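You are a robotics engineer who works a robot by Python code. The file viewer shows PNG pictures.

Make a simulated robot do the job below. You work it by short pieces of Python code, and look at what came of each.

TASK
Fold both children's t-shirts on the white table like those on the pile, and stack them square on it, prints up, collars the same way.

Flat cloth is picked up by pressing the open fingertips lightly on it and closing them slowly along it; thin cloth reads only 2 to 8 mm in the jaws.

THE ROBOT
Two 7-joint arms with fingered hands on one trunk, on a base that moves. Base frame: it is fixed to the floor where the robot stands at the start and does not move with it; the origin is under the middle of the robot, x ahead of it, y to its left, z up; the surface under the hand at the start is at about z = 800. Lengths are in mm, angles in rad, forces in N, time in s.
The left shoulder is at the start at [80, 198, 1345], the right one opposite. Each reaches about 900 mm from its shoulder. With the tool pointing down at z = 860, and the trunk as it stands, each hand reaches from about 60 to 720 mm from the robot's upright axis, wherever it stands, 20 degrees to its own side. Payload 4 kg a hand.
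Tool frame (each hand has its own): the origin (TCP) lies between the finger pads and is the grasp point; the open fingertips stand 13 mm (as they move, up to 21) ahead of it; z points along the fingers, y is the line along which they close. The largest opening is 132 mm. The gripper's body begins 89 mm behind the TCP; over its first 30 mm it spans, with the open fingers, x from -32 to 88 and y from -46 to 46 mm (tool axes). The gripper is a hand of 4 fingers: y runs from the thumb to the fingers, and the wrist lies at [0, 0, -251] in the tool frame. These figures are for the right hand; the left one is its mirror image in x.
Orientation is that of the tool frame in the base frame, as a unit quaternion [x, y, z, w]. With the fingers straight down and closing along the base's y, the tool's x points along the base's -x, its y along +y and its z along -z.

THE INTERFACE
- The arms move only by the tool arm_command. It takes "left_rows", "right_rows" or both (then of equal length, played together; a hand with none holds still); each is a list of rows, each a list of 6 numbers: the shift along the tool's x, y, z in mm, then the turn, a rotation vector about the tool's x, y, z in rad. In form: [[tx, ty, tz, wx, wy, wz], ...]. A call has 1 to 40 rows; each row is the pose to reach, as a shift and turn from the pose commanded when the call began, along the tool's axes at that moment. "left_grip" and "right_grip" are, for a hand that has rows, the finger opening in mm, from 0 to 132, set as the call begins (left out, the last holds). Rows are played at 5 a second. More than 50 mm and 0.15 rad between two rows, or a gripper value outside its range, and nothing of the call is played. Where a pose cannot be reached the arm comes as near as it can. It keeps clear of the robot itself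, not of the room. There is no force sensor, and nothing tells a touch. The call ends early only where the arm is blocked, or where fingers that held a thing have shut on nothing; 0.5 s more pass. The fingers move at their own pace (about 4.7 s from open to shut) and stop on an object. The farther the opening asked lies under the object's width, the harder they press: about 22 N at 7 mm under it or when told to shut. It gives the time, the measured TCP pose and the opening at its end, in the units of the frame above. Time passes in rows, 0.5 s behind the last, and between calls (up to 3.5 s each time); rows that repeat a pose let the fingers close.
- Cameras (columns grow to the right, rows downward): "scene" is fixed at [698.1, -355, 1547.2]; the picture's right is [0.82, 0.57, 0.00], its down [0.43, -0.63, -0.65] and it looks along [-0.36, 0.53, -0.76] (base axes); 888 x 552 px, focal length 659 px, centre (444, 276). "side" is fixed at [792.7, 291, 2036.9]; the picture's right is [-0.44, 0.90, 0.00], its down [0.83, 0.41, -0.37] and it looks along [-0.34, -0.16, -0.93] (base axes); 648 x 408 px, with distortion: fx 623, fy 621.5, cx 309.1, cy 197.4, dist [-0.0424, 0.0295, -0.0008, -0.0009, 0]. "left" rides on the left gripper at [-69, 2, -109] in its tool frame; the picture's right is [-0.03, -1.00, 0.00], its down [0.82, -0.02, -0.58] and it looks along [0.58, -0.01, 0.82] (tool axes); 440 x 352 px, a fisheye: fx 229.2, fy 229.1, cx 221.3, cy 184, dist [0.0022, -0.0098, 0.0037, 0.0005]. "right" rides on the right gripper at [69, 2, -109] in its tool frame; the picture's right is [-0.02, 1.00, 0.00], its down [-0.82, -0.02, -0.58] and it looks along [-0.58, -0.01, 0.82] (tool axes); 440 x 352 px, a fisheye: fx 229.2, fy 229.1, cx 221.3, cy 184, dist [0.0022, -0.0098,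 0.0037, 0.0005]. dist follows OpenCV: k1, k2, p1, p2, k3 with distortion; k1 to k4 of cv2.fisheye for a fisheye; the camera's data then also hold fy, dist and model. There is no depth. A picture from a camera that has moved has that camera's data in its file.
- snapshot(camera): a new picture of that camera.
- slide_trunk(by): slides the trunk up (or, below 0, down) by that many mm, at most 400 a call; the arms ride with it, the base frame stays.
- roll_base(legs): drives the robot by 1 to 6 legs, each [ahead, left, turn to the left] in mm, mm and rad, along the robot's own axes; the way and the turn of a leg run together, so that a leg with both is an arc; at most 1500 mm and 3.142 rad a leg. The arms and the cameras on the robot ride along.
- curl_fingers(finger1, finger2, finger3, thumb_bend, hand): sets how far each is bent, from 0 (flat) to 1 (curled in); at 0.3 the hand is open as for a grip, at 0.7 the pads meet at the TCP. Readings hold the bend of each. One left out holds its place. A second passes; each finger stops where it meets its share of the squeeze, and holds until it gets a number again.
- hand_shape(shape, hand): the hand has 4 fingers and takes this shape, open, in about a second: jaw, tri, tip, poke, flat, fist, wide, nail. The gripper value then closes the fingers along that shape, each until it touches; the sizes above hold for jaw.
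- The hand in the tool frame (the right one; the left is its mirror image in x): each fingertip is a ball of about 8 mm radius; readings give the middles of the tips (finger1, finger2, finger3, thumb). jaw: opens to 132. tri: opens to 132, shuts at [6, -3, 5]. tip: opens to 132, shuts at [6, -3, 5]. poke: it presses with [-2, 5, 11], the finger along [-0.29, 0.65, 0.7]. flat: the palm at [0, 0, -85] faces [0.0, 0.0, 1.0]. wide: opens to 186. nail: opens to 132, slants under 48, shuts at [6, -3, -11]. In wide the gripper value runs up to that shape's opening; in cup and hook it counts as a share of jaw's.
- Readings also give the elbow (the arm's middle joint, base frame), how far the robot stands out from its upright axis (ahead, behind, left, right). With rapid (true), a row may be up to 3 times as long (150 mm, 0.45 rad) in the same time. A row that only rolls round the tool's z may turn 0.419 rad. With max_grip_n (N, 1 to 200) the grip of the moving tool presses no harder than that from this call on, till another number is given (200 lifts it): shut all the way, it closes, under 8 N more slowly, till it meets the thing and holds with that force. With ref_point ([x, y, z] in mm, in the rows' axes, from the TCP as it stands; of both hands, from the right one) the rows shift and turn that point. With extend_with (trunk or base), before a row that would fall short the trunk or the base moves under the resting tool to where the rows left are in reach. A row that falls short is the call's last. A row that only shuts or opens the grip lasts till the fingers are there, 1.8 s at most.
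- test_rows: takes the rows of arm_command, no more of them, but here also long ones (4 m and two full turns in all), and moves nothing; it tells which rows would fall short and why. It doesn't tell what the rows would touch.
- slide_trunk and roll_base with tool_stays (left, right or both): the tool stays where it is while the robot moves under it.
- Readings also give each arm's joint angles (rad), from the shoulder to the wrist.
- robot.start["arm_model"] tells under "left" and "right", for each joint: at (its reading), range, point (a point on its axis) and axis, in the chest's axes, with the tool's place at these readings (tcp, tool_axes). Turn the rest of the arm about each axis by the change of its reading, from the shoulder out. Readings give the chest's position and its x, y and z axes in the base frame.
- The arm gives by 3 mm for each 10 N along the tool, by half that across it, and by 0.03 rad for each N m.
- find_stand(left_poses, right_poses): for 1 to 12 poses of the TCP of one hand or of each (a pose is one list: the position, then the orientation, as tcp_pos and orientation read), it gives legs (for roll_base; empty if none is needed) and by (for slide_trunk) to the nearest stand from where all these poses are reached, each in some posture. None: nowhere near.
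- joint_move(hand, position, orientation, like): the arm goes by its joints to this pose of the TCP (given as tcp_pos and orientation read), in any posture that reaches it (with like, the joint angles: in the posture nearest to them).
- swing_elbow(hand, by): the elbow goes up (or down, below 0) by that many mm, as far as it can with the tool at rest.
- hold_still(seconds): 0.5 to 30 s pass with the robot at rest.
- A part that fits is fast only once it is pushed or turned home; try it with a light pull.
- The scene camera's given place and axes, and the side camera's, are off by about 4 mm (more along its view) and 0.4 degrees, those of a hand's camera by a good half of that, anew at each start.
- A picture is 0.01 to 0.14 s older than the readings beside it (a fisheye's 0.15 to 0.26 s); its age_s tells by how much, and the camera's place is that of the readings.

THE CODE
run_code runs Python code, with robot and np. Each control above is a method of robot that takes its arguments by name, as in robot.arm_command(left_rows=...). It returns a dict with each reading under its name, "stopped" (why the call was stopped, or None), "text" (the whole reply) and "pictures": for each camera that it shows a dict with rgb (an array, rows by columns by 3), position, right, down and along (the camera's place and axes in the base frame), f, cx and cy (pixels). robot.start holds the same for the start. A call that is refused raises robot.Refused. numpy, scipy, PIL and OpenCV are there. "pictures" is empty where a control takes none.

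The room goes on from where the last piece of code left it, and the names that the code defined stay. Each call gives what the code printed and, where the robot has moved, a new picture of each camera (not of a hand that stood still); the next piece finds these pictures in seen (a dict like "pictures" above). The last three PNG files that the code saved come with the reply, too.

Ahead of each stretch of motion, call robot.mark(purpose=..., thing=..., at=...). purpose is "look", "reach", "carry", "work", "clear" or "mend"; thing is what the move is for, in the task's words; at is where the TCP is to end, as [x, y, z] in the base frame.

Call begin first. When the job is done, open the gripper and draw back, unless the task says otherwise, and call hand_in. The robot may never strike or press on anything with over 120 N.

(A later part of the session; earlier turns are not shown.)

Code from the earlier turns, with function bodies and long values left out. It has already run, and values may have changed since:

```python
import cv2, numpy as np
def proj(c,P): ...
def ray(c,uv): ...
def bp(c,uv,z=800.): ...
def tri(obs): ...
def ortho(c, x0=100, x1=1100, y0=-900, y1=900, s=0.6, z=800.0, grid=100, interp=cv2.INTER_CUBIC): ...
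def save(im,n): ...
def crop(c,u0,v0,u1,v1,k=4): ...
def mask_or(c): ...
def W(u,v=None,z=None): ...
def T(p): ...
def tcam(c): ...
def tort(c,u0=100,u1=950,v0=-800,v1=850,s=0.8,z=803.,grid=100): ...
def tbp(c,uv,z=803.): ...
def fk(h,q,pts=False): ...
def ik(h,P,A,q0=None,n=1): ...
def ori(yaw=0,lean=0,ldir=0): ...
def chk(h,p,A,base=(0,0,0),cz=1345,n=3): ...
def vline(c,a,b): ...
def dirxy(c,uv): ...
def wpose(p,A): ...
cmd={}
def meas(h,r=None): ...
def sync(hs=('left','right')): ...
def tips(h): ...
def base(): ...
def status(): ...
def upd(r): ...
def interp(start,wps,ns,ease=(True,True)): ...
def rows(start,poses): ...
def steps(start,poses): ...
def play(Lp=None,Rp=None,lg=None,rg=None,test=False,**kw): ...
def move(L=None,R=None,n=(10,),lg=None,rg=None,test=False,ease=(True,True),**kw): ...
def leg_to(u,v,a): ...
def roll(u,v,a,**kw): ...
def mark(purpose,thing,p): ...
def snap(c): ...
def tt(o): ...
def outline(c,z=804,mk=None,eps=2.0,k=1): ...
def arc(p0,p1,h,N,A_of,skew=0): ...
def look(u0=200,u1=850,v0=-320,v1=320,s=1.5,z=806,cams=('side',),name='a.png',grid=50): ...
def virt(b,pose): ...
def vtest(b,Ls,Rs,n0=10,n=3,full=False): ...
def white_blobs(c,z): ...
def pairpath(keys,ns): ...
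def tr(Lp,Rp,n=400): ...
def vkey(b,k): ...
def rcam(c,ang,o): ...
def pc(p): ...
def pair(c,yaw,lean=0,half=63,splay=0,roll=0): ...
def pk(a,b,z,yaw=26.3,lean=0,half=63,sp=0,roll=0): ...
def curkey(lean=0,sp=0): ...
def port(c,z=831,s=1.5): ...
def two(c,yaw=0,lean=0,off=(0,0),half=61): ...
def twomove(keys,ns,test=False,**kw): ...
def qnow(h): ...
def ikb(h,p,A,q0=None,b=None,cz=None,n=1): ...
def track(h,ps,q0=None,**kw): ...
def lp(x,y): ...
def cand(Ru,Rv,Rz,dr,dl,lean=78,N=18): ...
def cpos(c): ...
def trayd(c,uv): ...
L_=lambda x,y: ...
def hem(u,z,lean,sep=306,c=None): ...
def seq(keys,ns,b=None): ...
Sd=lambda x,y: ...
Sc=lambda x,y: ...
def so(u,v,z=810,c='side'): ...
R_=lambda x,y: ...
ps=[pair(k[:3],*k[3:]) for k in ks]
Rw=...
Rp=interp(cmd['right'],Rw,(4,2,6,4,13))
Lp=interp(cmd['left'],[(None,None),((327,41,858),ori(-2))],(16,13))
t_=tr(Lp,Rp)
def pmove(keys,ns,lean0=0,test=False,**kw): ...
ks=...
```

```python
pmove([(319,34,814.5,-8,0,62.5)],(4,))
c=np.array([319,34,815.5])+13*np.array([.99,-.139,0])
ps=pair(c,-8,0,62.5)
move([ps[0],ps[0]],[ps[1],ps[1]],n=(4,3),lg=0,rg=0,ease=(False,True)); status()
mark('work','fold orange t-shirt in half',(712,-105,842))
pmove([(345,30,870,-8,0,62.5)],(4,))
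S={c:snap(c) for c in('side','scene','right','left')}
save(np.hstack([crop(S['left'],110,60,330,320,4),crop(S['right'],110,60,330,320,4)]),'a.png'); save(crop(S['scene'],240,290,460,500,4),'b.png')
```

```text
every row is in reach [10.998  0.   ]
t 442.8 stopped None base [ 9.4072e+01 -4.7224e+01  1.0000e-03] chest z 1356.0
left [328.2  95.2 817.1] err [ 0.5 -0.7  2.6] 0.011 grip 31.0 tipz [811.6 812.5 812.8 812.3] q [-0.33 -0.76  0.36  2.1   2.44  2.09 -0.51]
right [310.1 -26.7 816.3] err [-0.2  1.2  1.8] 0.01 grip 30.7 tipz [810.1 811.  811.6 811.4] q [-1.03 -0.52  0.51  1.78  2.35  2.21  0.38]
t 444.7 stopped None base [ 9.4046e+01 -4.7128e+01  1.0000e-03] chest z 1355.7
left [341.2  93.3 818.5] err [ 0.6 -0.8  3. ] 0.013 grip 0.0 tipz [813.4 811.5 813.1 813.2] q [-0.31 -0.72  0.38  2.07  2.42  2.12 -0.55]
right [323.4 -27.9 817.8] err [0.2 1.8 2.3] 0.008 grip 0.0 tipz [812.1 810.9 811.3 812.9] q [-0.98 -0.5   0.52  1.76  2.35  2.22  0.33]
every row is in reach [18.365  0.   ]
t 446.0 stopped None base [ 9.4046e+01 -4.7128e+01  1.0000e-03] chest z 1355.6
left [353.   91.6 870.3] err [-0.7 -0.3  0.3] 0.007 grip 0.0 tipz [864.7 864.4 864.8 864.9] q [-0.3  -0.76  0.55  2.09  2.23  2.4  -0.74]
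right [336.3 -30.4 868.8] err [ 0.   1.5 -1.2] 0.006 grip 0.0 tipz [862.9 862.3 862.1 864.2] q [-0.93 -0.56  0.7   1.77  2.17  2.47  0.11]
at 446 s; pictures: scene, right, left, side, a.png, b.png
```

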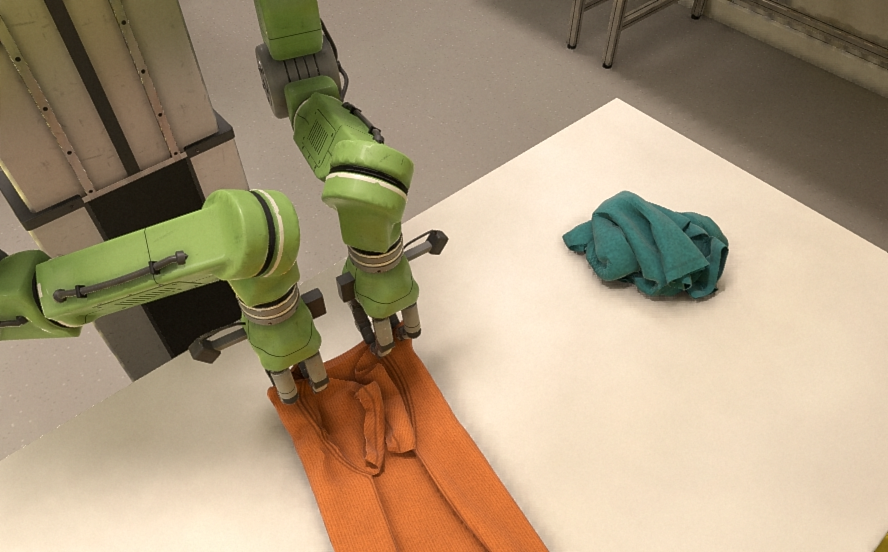

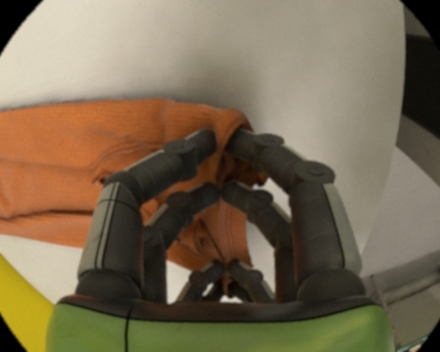

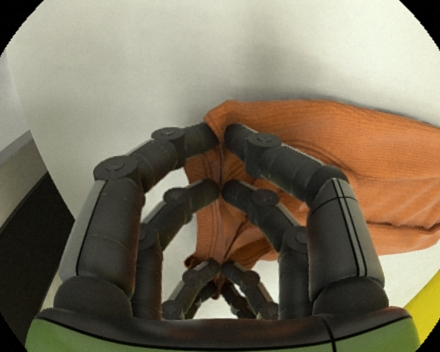

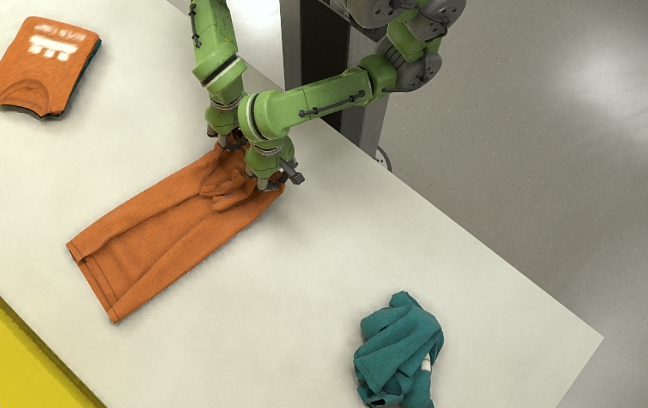

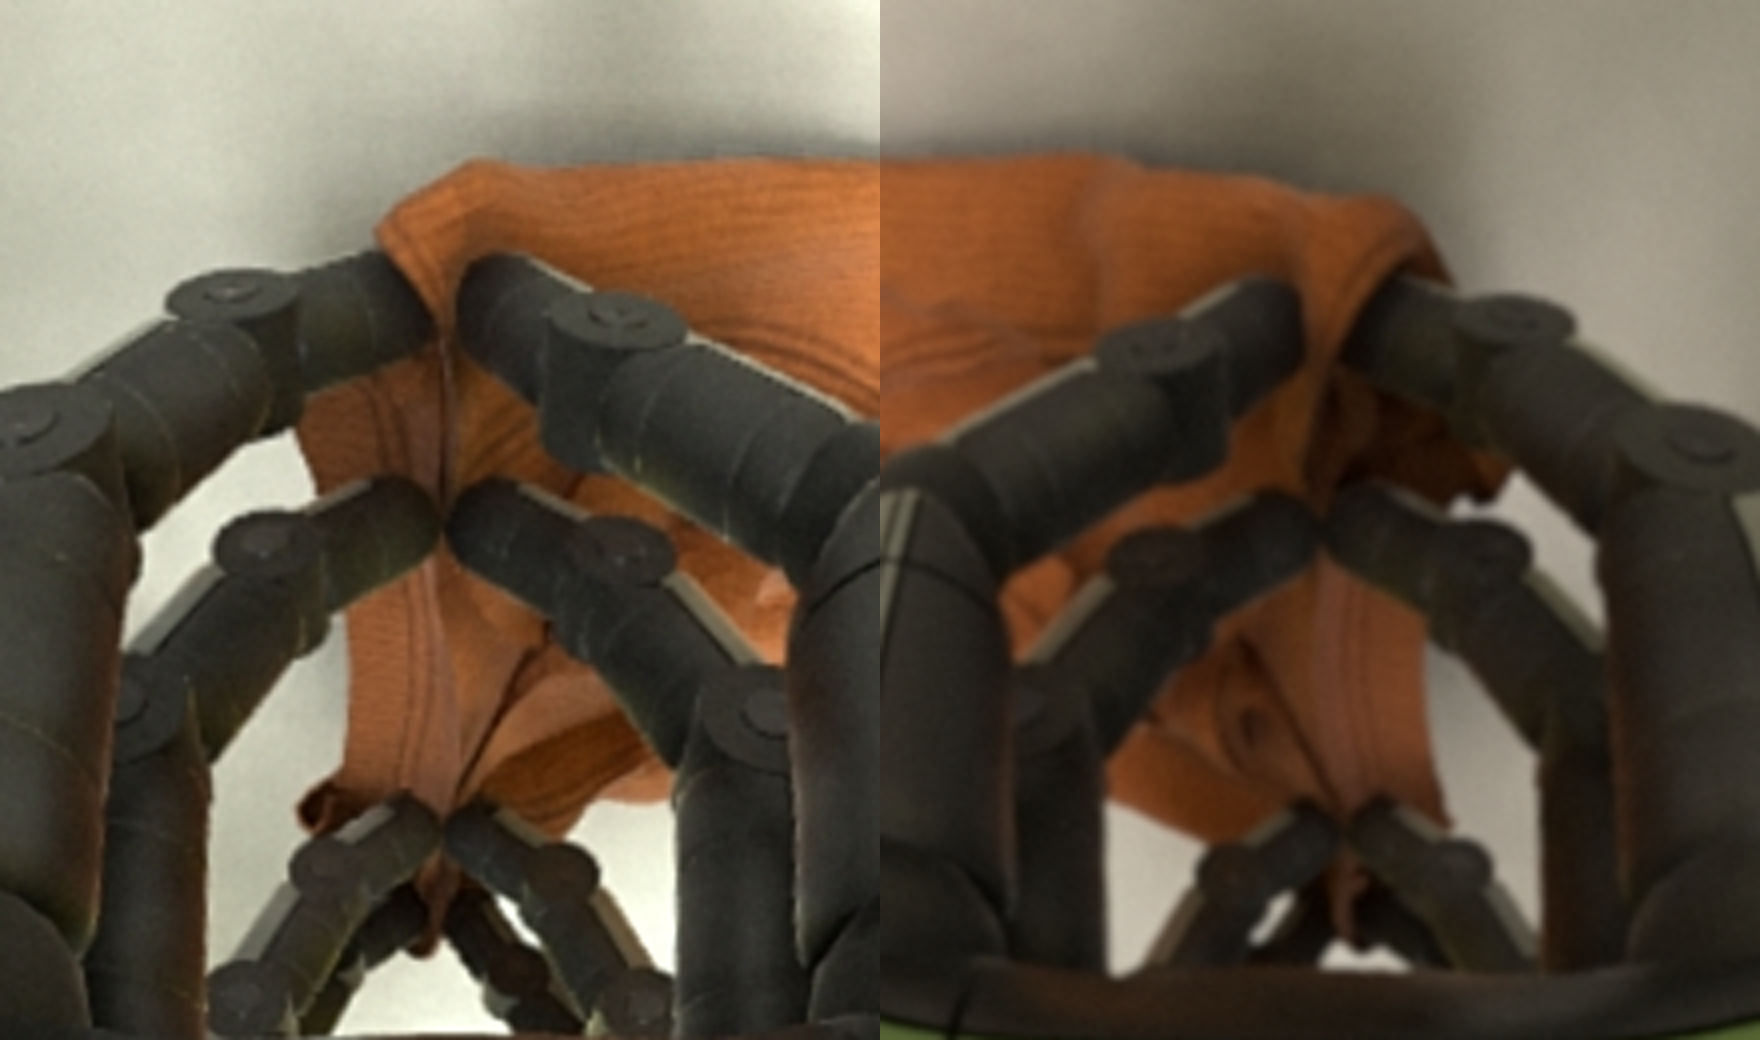

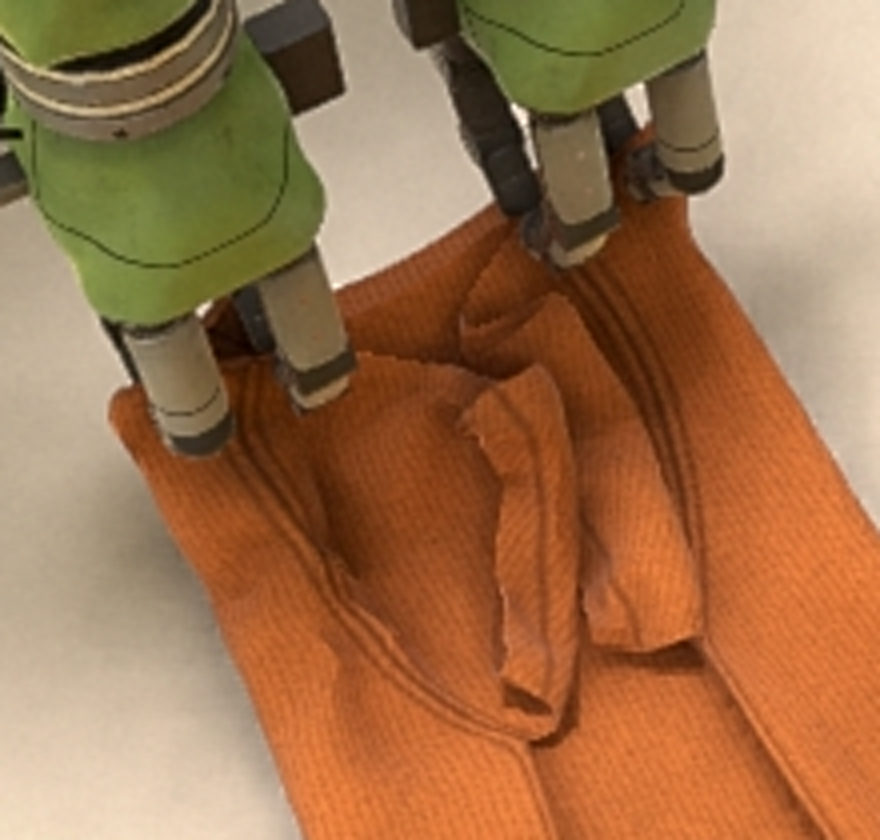

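```python
ks=[(410,17,950,-9,0,62.5),(520,-4,985,-10,0,62.5),(635,-27,940,-11,0,62.5),(700,-39,868,-12,0,62.5)]
if pmove(ks,(4,5,5,5)):
    look(400,860,-230,180,2.1,812,('side','scene'))
    S={c:snap(c) for c in('side','scene','right','left')}
    save(np.hstack([crop(S['left'],0,60,440,320,2),crop(S['right'],0,60,440,320,2)]),'b.png')
```

```text
every row is in reach [3.2228e+01 5.0000e-03]
t 450.9 stopped None base [ 9.4046e+01 -4.7128e+01  1.0000e-03] chest z 1355.6
left [712.8  22.2 867.9] err [-0.2  0.1 -0.1] 0.003 grip 0.0 tipz [862.4 861.9 862.3 862.6] q [-0.23  0.58  0.26  0.82  2.46  2.04 -0.66]
right [ 687.6 -100.2  865.8] err [ 0.6 -0.  -2.2] 0.005 grip 0.0 tipz [859.9 859.3 859.2 861.2] q [-0.28  0.44  0.42  0.82  2.44  2.07 -0.21]
at 452 s; pictures: scene, right, left, side, a.png, b.png
```

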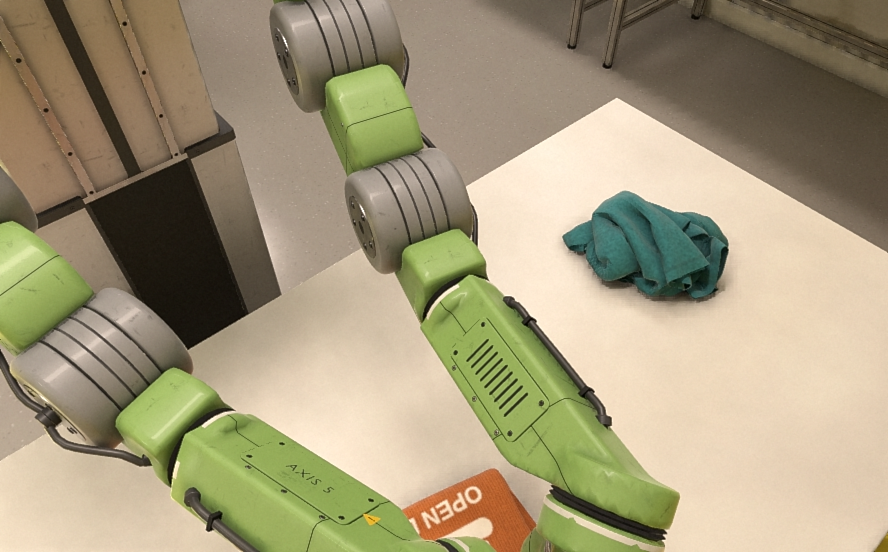

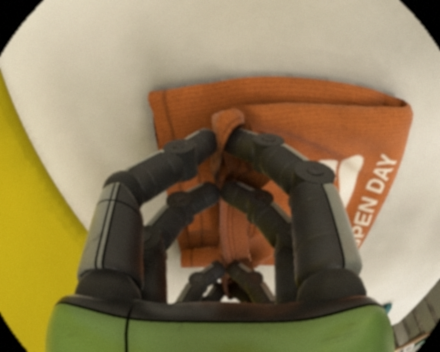

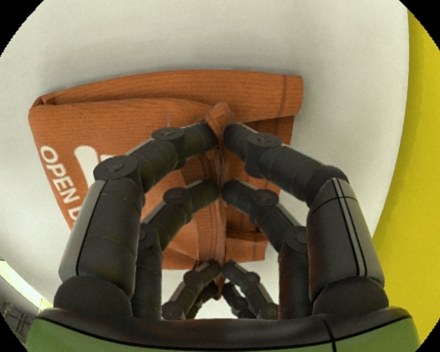

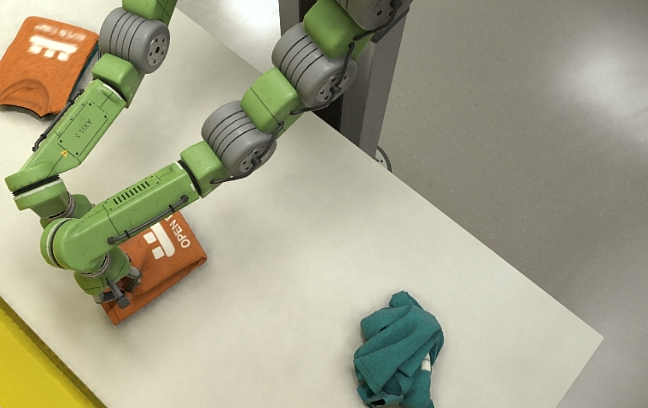

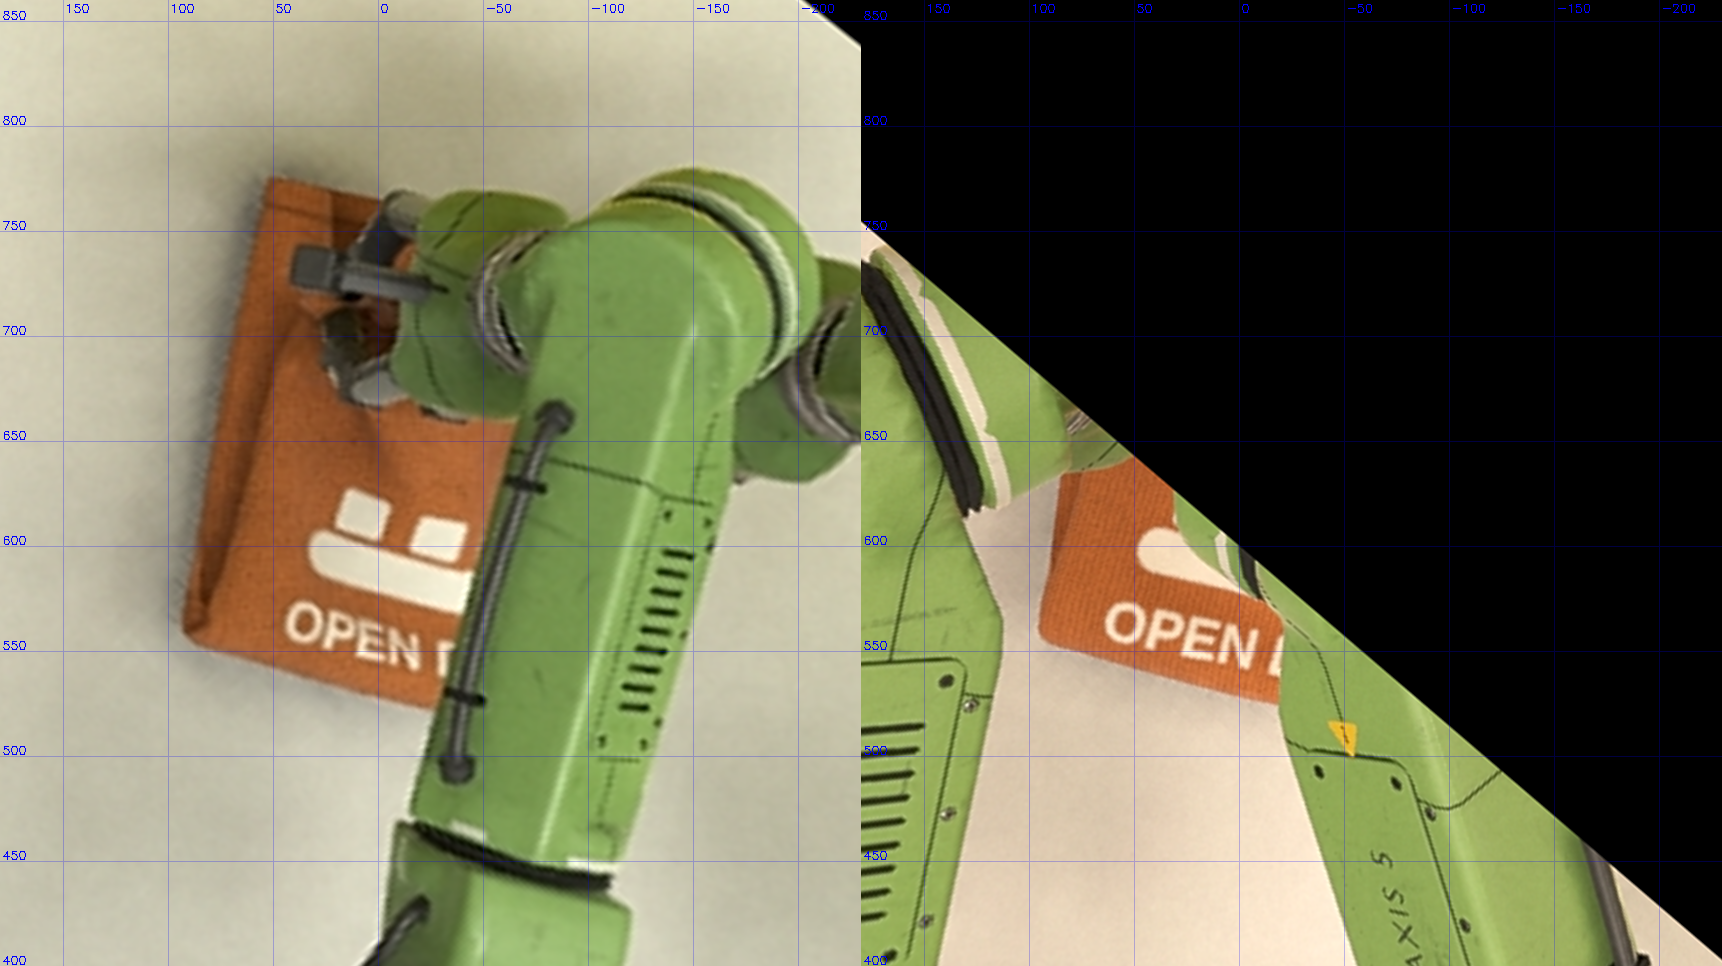

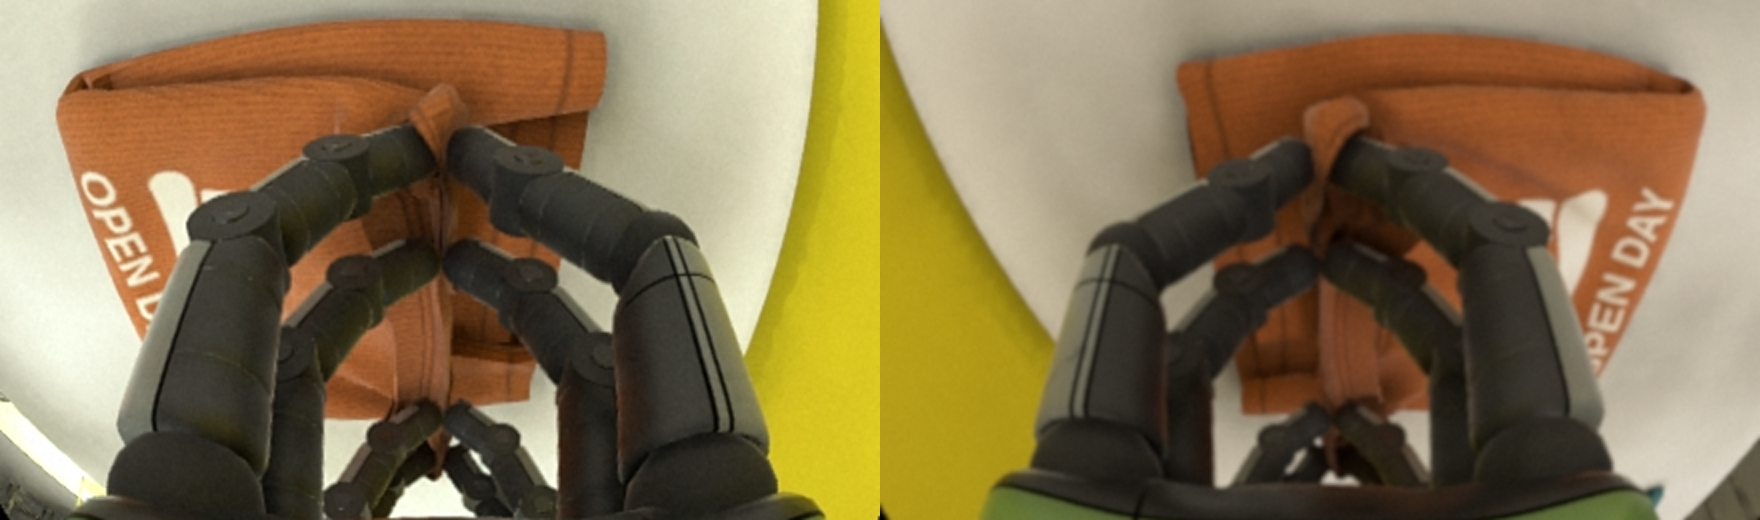

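```python
pmove([(717,-42.5,842,-12,0,62.5)],(4,))
ps=pair((717,-42.5,843),-12,0,62.5)
move([ps[0]],[ps[1]],n=(9,),lg=50,rg=50); status()
S={c:snap(c) for c in('side','scene','right','left')}
save(np.hstack([crop(S['left'],110,60,330,320,4),crop(S['right'],110,60,330,320,4)]),'b.png')
```

```text
every row is in reach [10.233  0.   ]
t 456.9 stopped None base [ 9.4046e+01 -4.7128e+01  1.0000e-03] chest z 1355.6
left [730.7  18.7 842.2] err [0.7 0.1 0.2] 0.002 grip 0.0 tipz [836.7 836.2 836.6 836.9] q [-0.23  0.75  0.1   0.66  2.57  1.83 -0.55]
right [ 704.3 -103.8  840.6] err [ 0.3 -0.1 -1.4] 0.007 grip 0.0 tipz [834.6 834.1 834.  836. ] q [-0.27  0.57  0.28  0.72  2.52  1.91 -0.13]
t 460.3 stopped None base [ 9.4046e+01 -4.7128e+01  1.0000e-03] chest z 1355.6
left [729.8  18.1 843.7] err [-0.2 -0.5  0.7] 0.003 grip 51.5 tipz [838.6 838.8 839.4 838.7] q [-0.23  0.74  0.12  0.67  2.56  1.84 -0.56]
right [ 704.3 -104.   841.3] err [ 0.3 -0.3 -1.7] 0.007 grip 51.8 tipz [836.4 836.3 836.3 836.5] q [-0.27  0.57  0.28  0.72  2.52  1.91 -0.13]
at 460 s; pictures: scene, right, left, side, b.png
```

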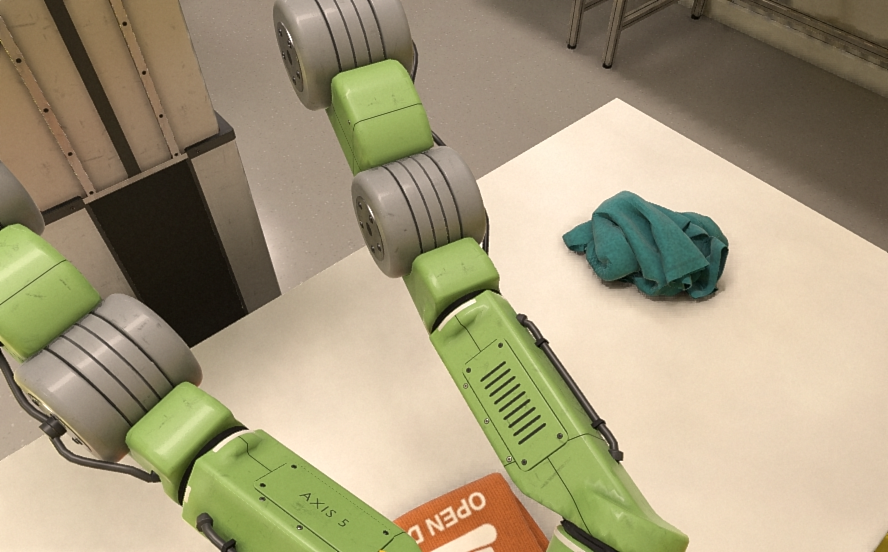

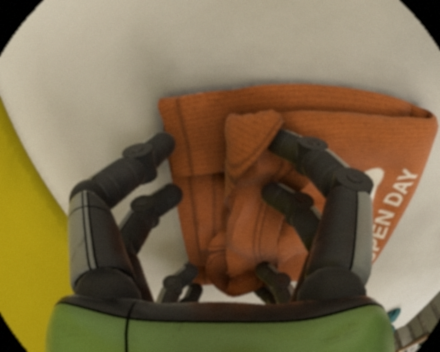

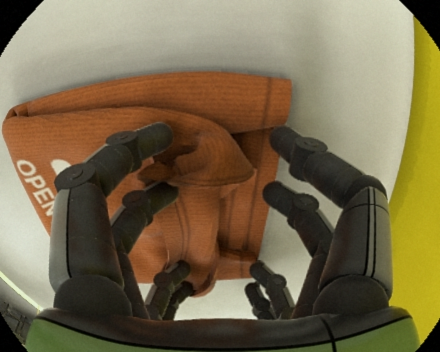

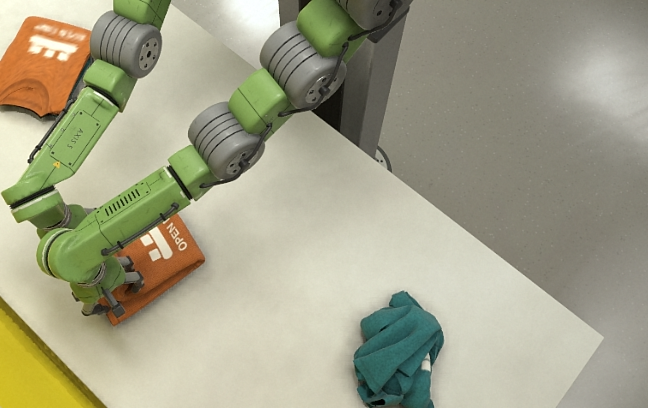

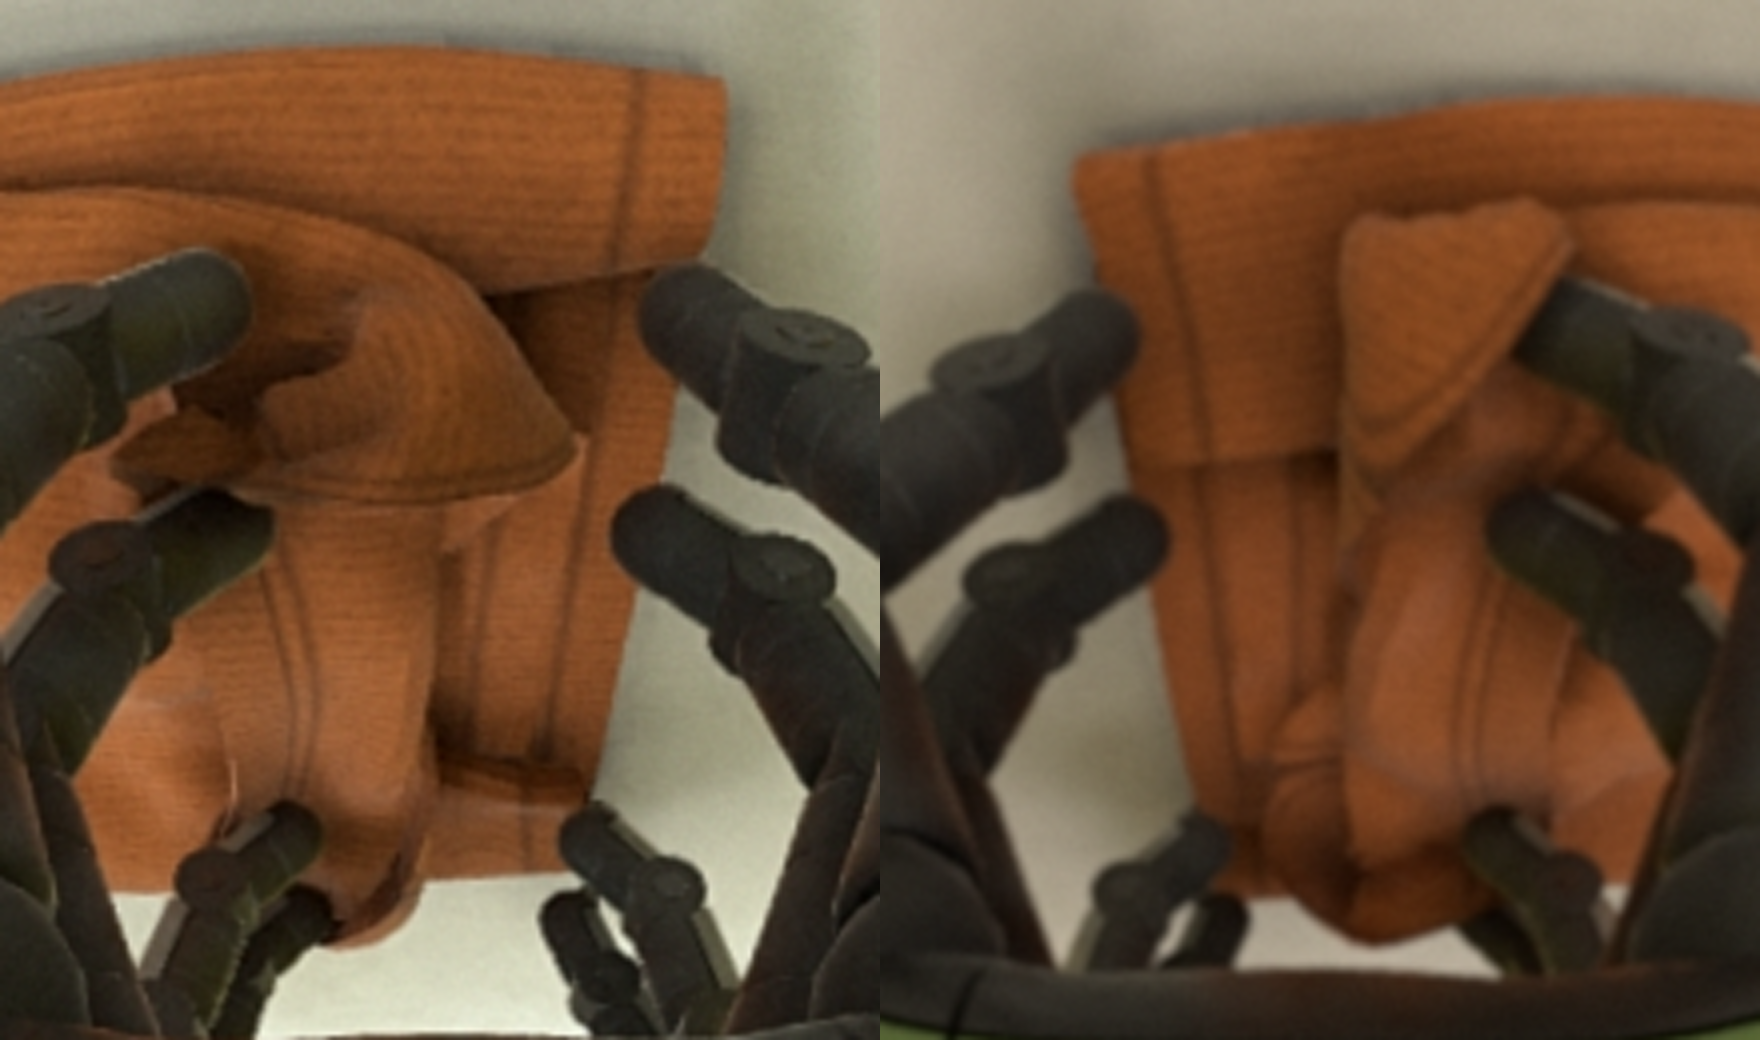

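```python
ax=np.array([np.cos(np.radians(-12)),np.sin(np.radians(-12)),0]); c0=np.array([717,-42.5,0])
K=lambda d,z,lean,yaw=-12,half=62.5:(*(c0+d*ax)[:2],z,yaw,lean,half)
pmove([K(25,841,-5),K(52,842,-11),K(72,842,-15)],(5,4,4),lg=36,rg=36)
S={c:snap(c) for c in('side','scene','right','left')}
save(np.hstack([crop(S['left'],0,40,330,320,3),crop(S['right'],110,40,440,320,3)]),'b.png')
```

```text
every row is in reach [7.133 0.028]
t 463.4 stopped None base [ 9.4046e+01 -4.7128e+01  1.0000e-03] chest z 1355.7
left [800.8   3.3 842.8] err [ 0.3 -0.3  0.8] 0.004 grip 34.6 tipz [831.  831.7 845.  845.1] q [-0.23  0.84 -0.    0.63  2.73  1.41 -0.38]
right [ 774.1 -119.3  840.3] err [-0.3 -0.7 -1.7] 0.005 grip 36.6 tipz [829.3 828.6 840.8 842.4] q [-0.26  0.64  0.18  0.72  2.56  1.55  0.04]
at 463 s; pictures: scene, right, left, side, b.png
```

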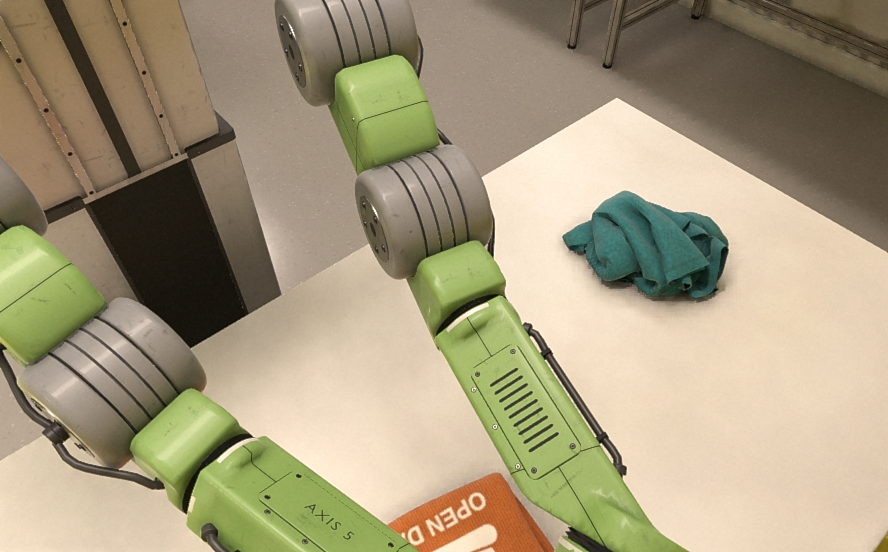

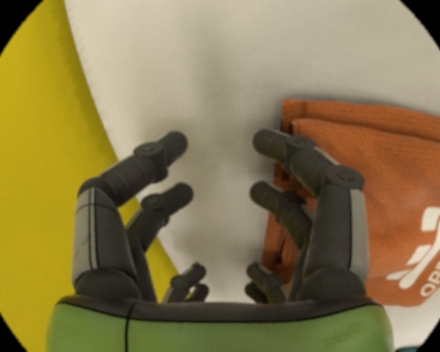

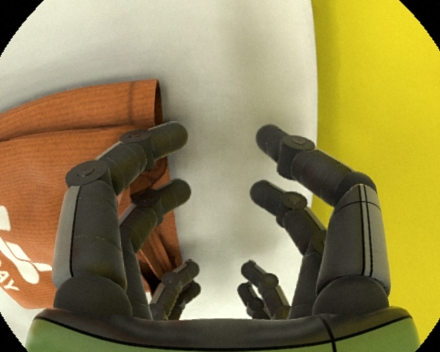

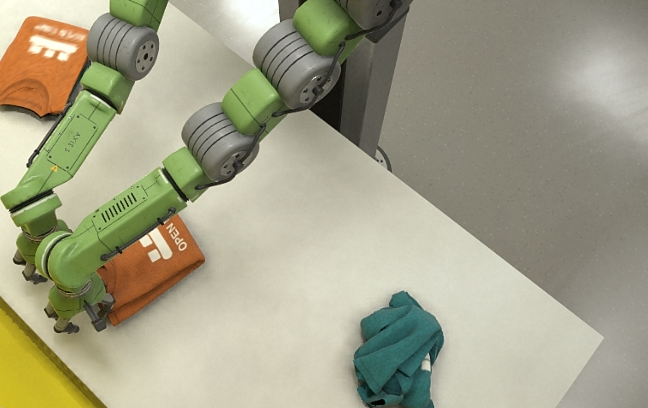

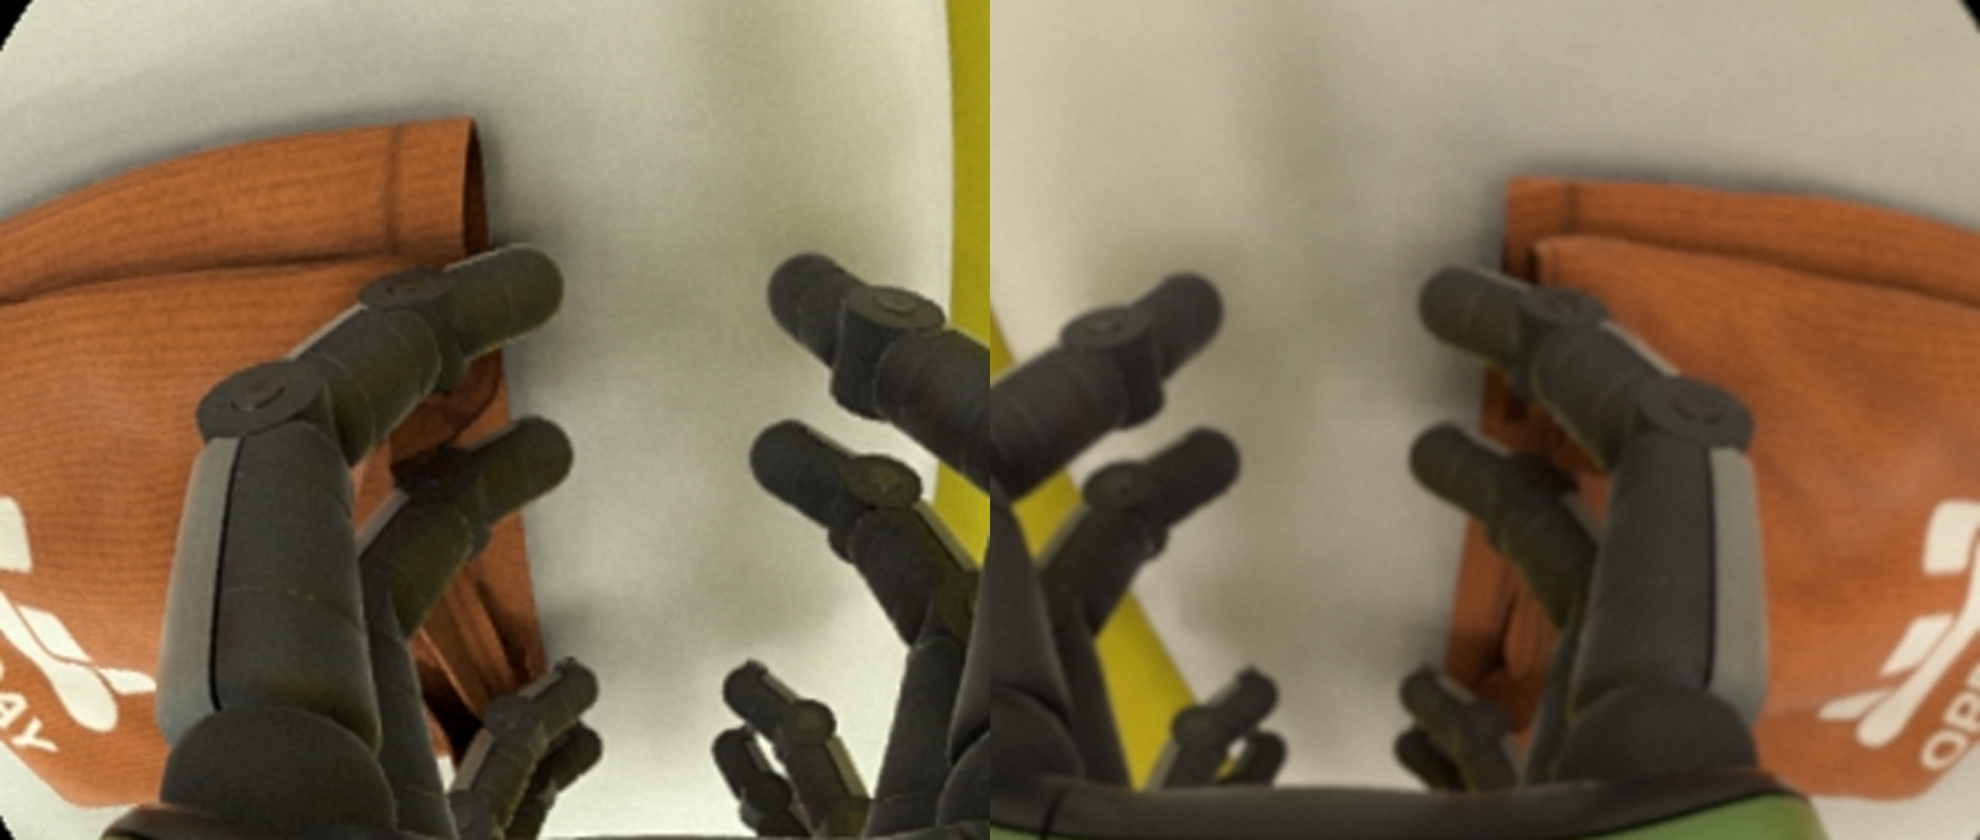

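```python
mark('reach','folded orange t-shirt',(700,-102,820))
pmove([K(62,880,-12),K(5,895,-3)],(3,5),lg=52,rg=52)
S={c:snap(c) for c in('side','scene','right','left')}
save(np.hstack([crop(S['left'],0,20,330,300,3),crop(S['right'],110,20,440,300,3)]),'b.png')
save(np.hstack([tort(S[c],490,810,-180,120,3,816,20) for c in('left','right')]),'a.png')
```

```text
every row is in reach [16.686  0.04 ]
t 465.3 stopped None base [ 9.4046e+01 -4.7128e+01  1.0000e-03] chest z 1355.6
left [734.3  17.7 895.9] err [-0.6  0.1  0.9] 0.008 grip 50.8 tipz [888.  888.4 892.6 892.6] q [-0.23  0.61  0.28  0.83  2.45  2.04 -0.66]
right [ 709.1 -104.8  893.5] err [ 0.2 -0.1 -1.5] 0.006 grip 52.1 tipz [886.9 886.6 889.  890.7] q [-0.28  0.48  0.44  0.82  2.4   2.09 -0.23]
at 465 s; pictures: scene, right, left, side, b.png, a.png
```

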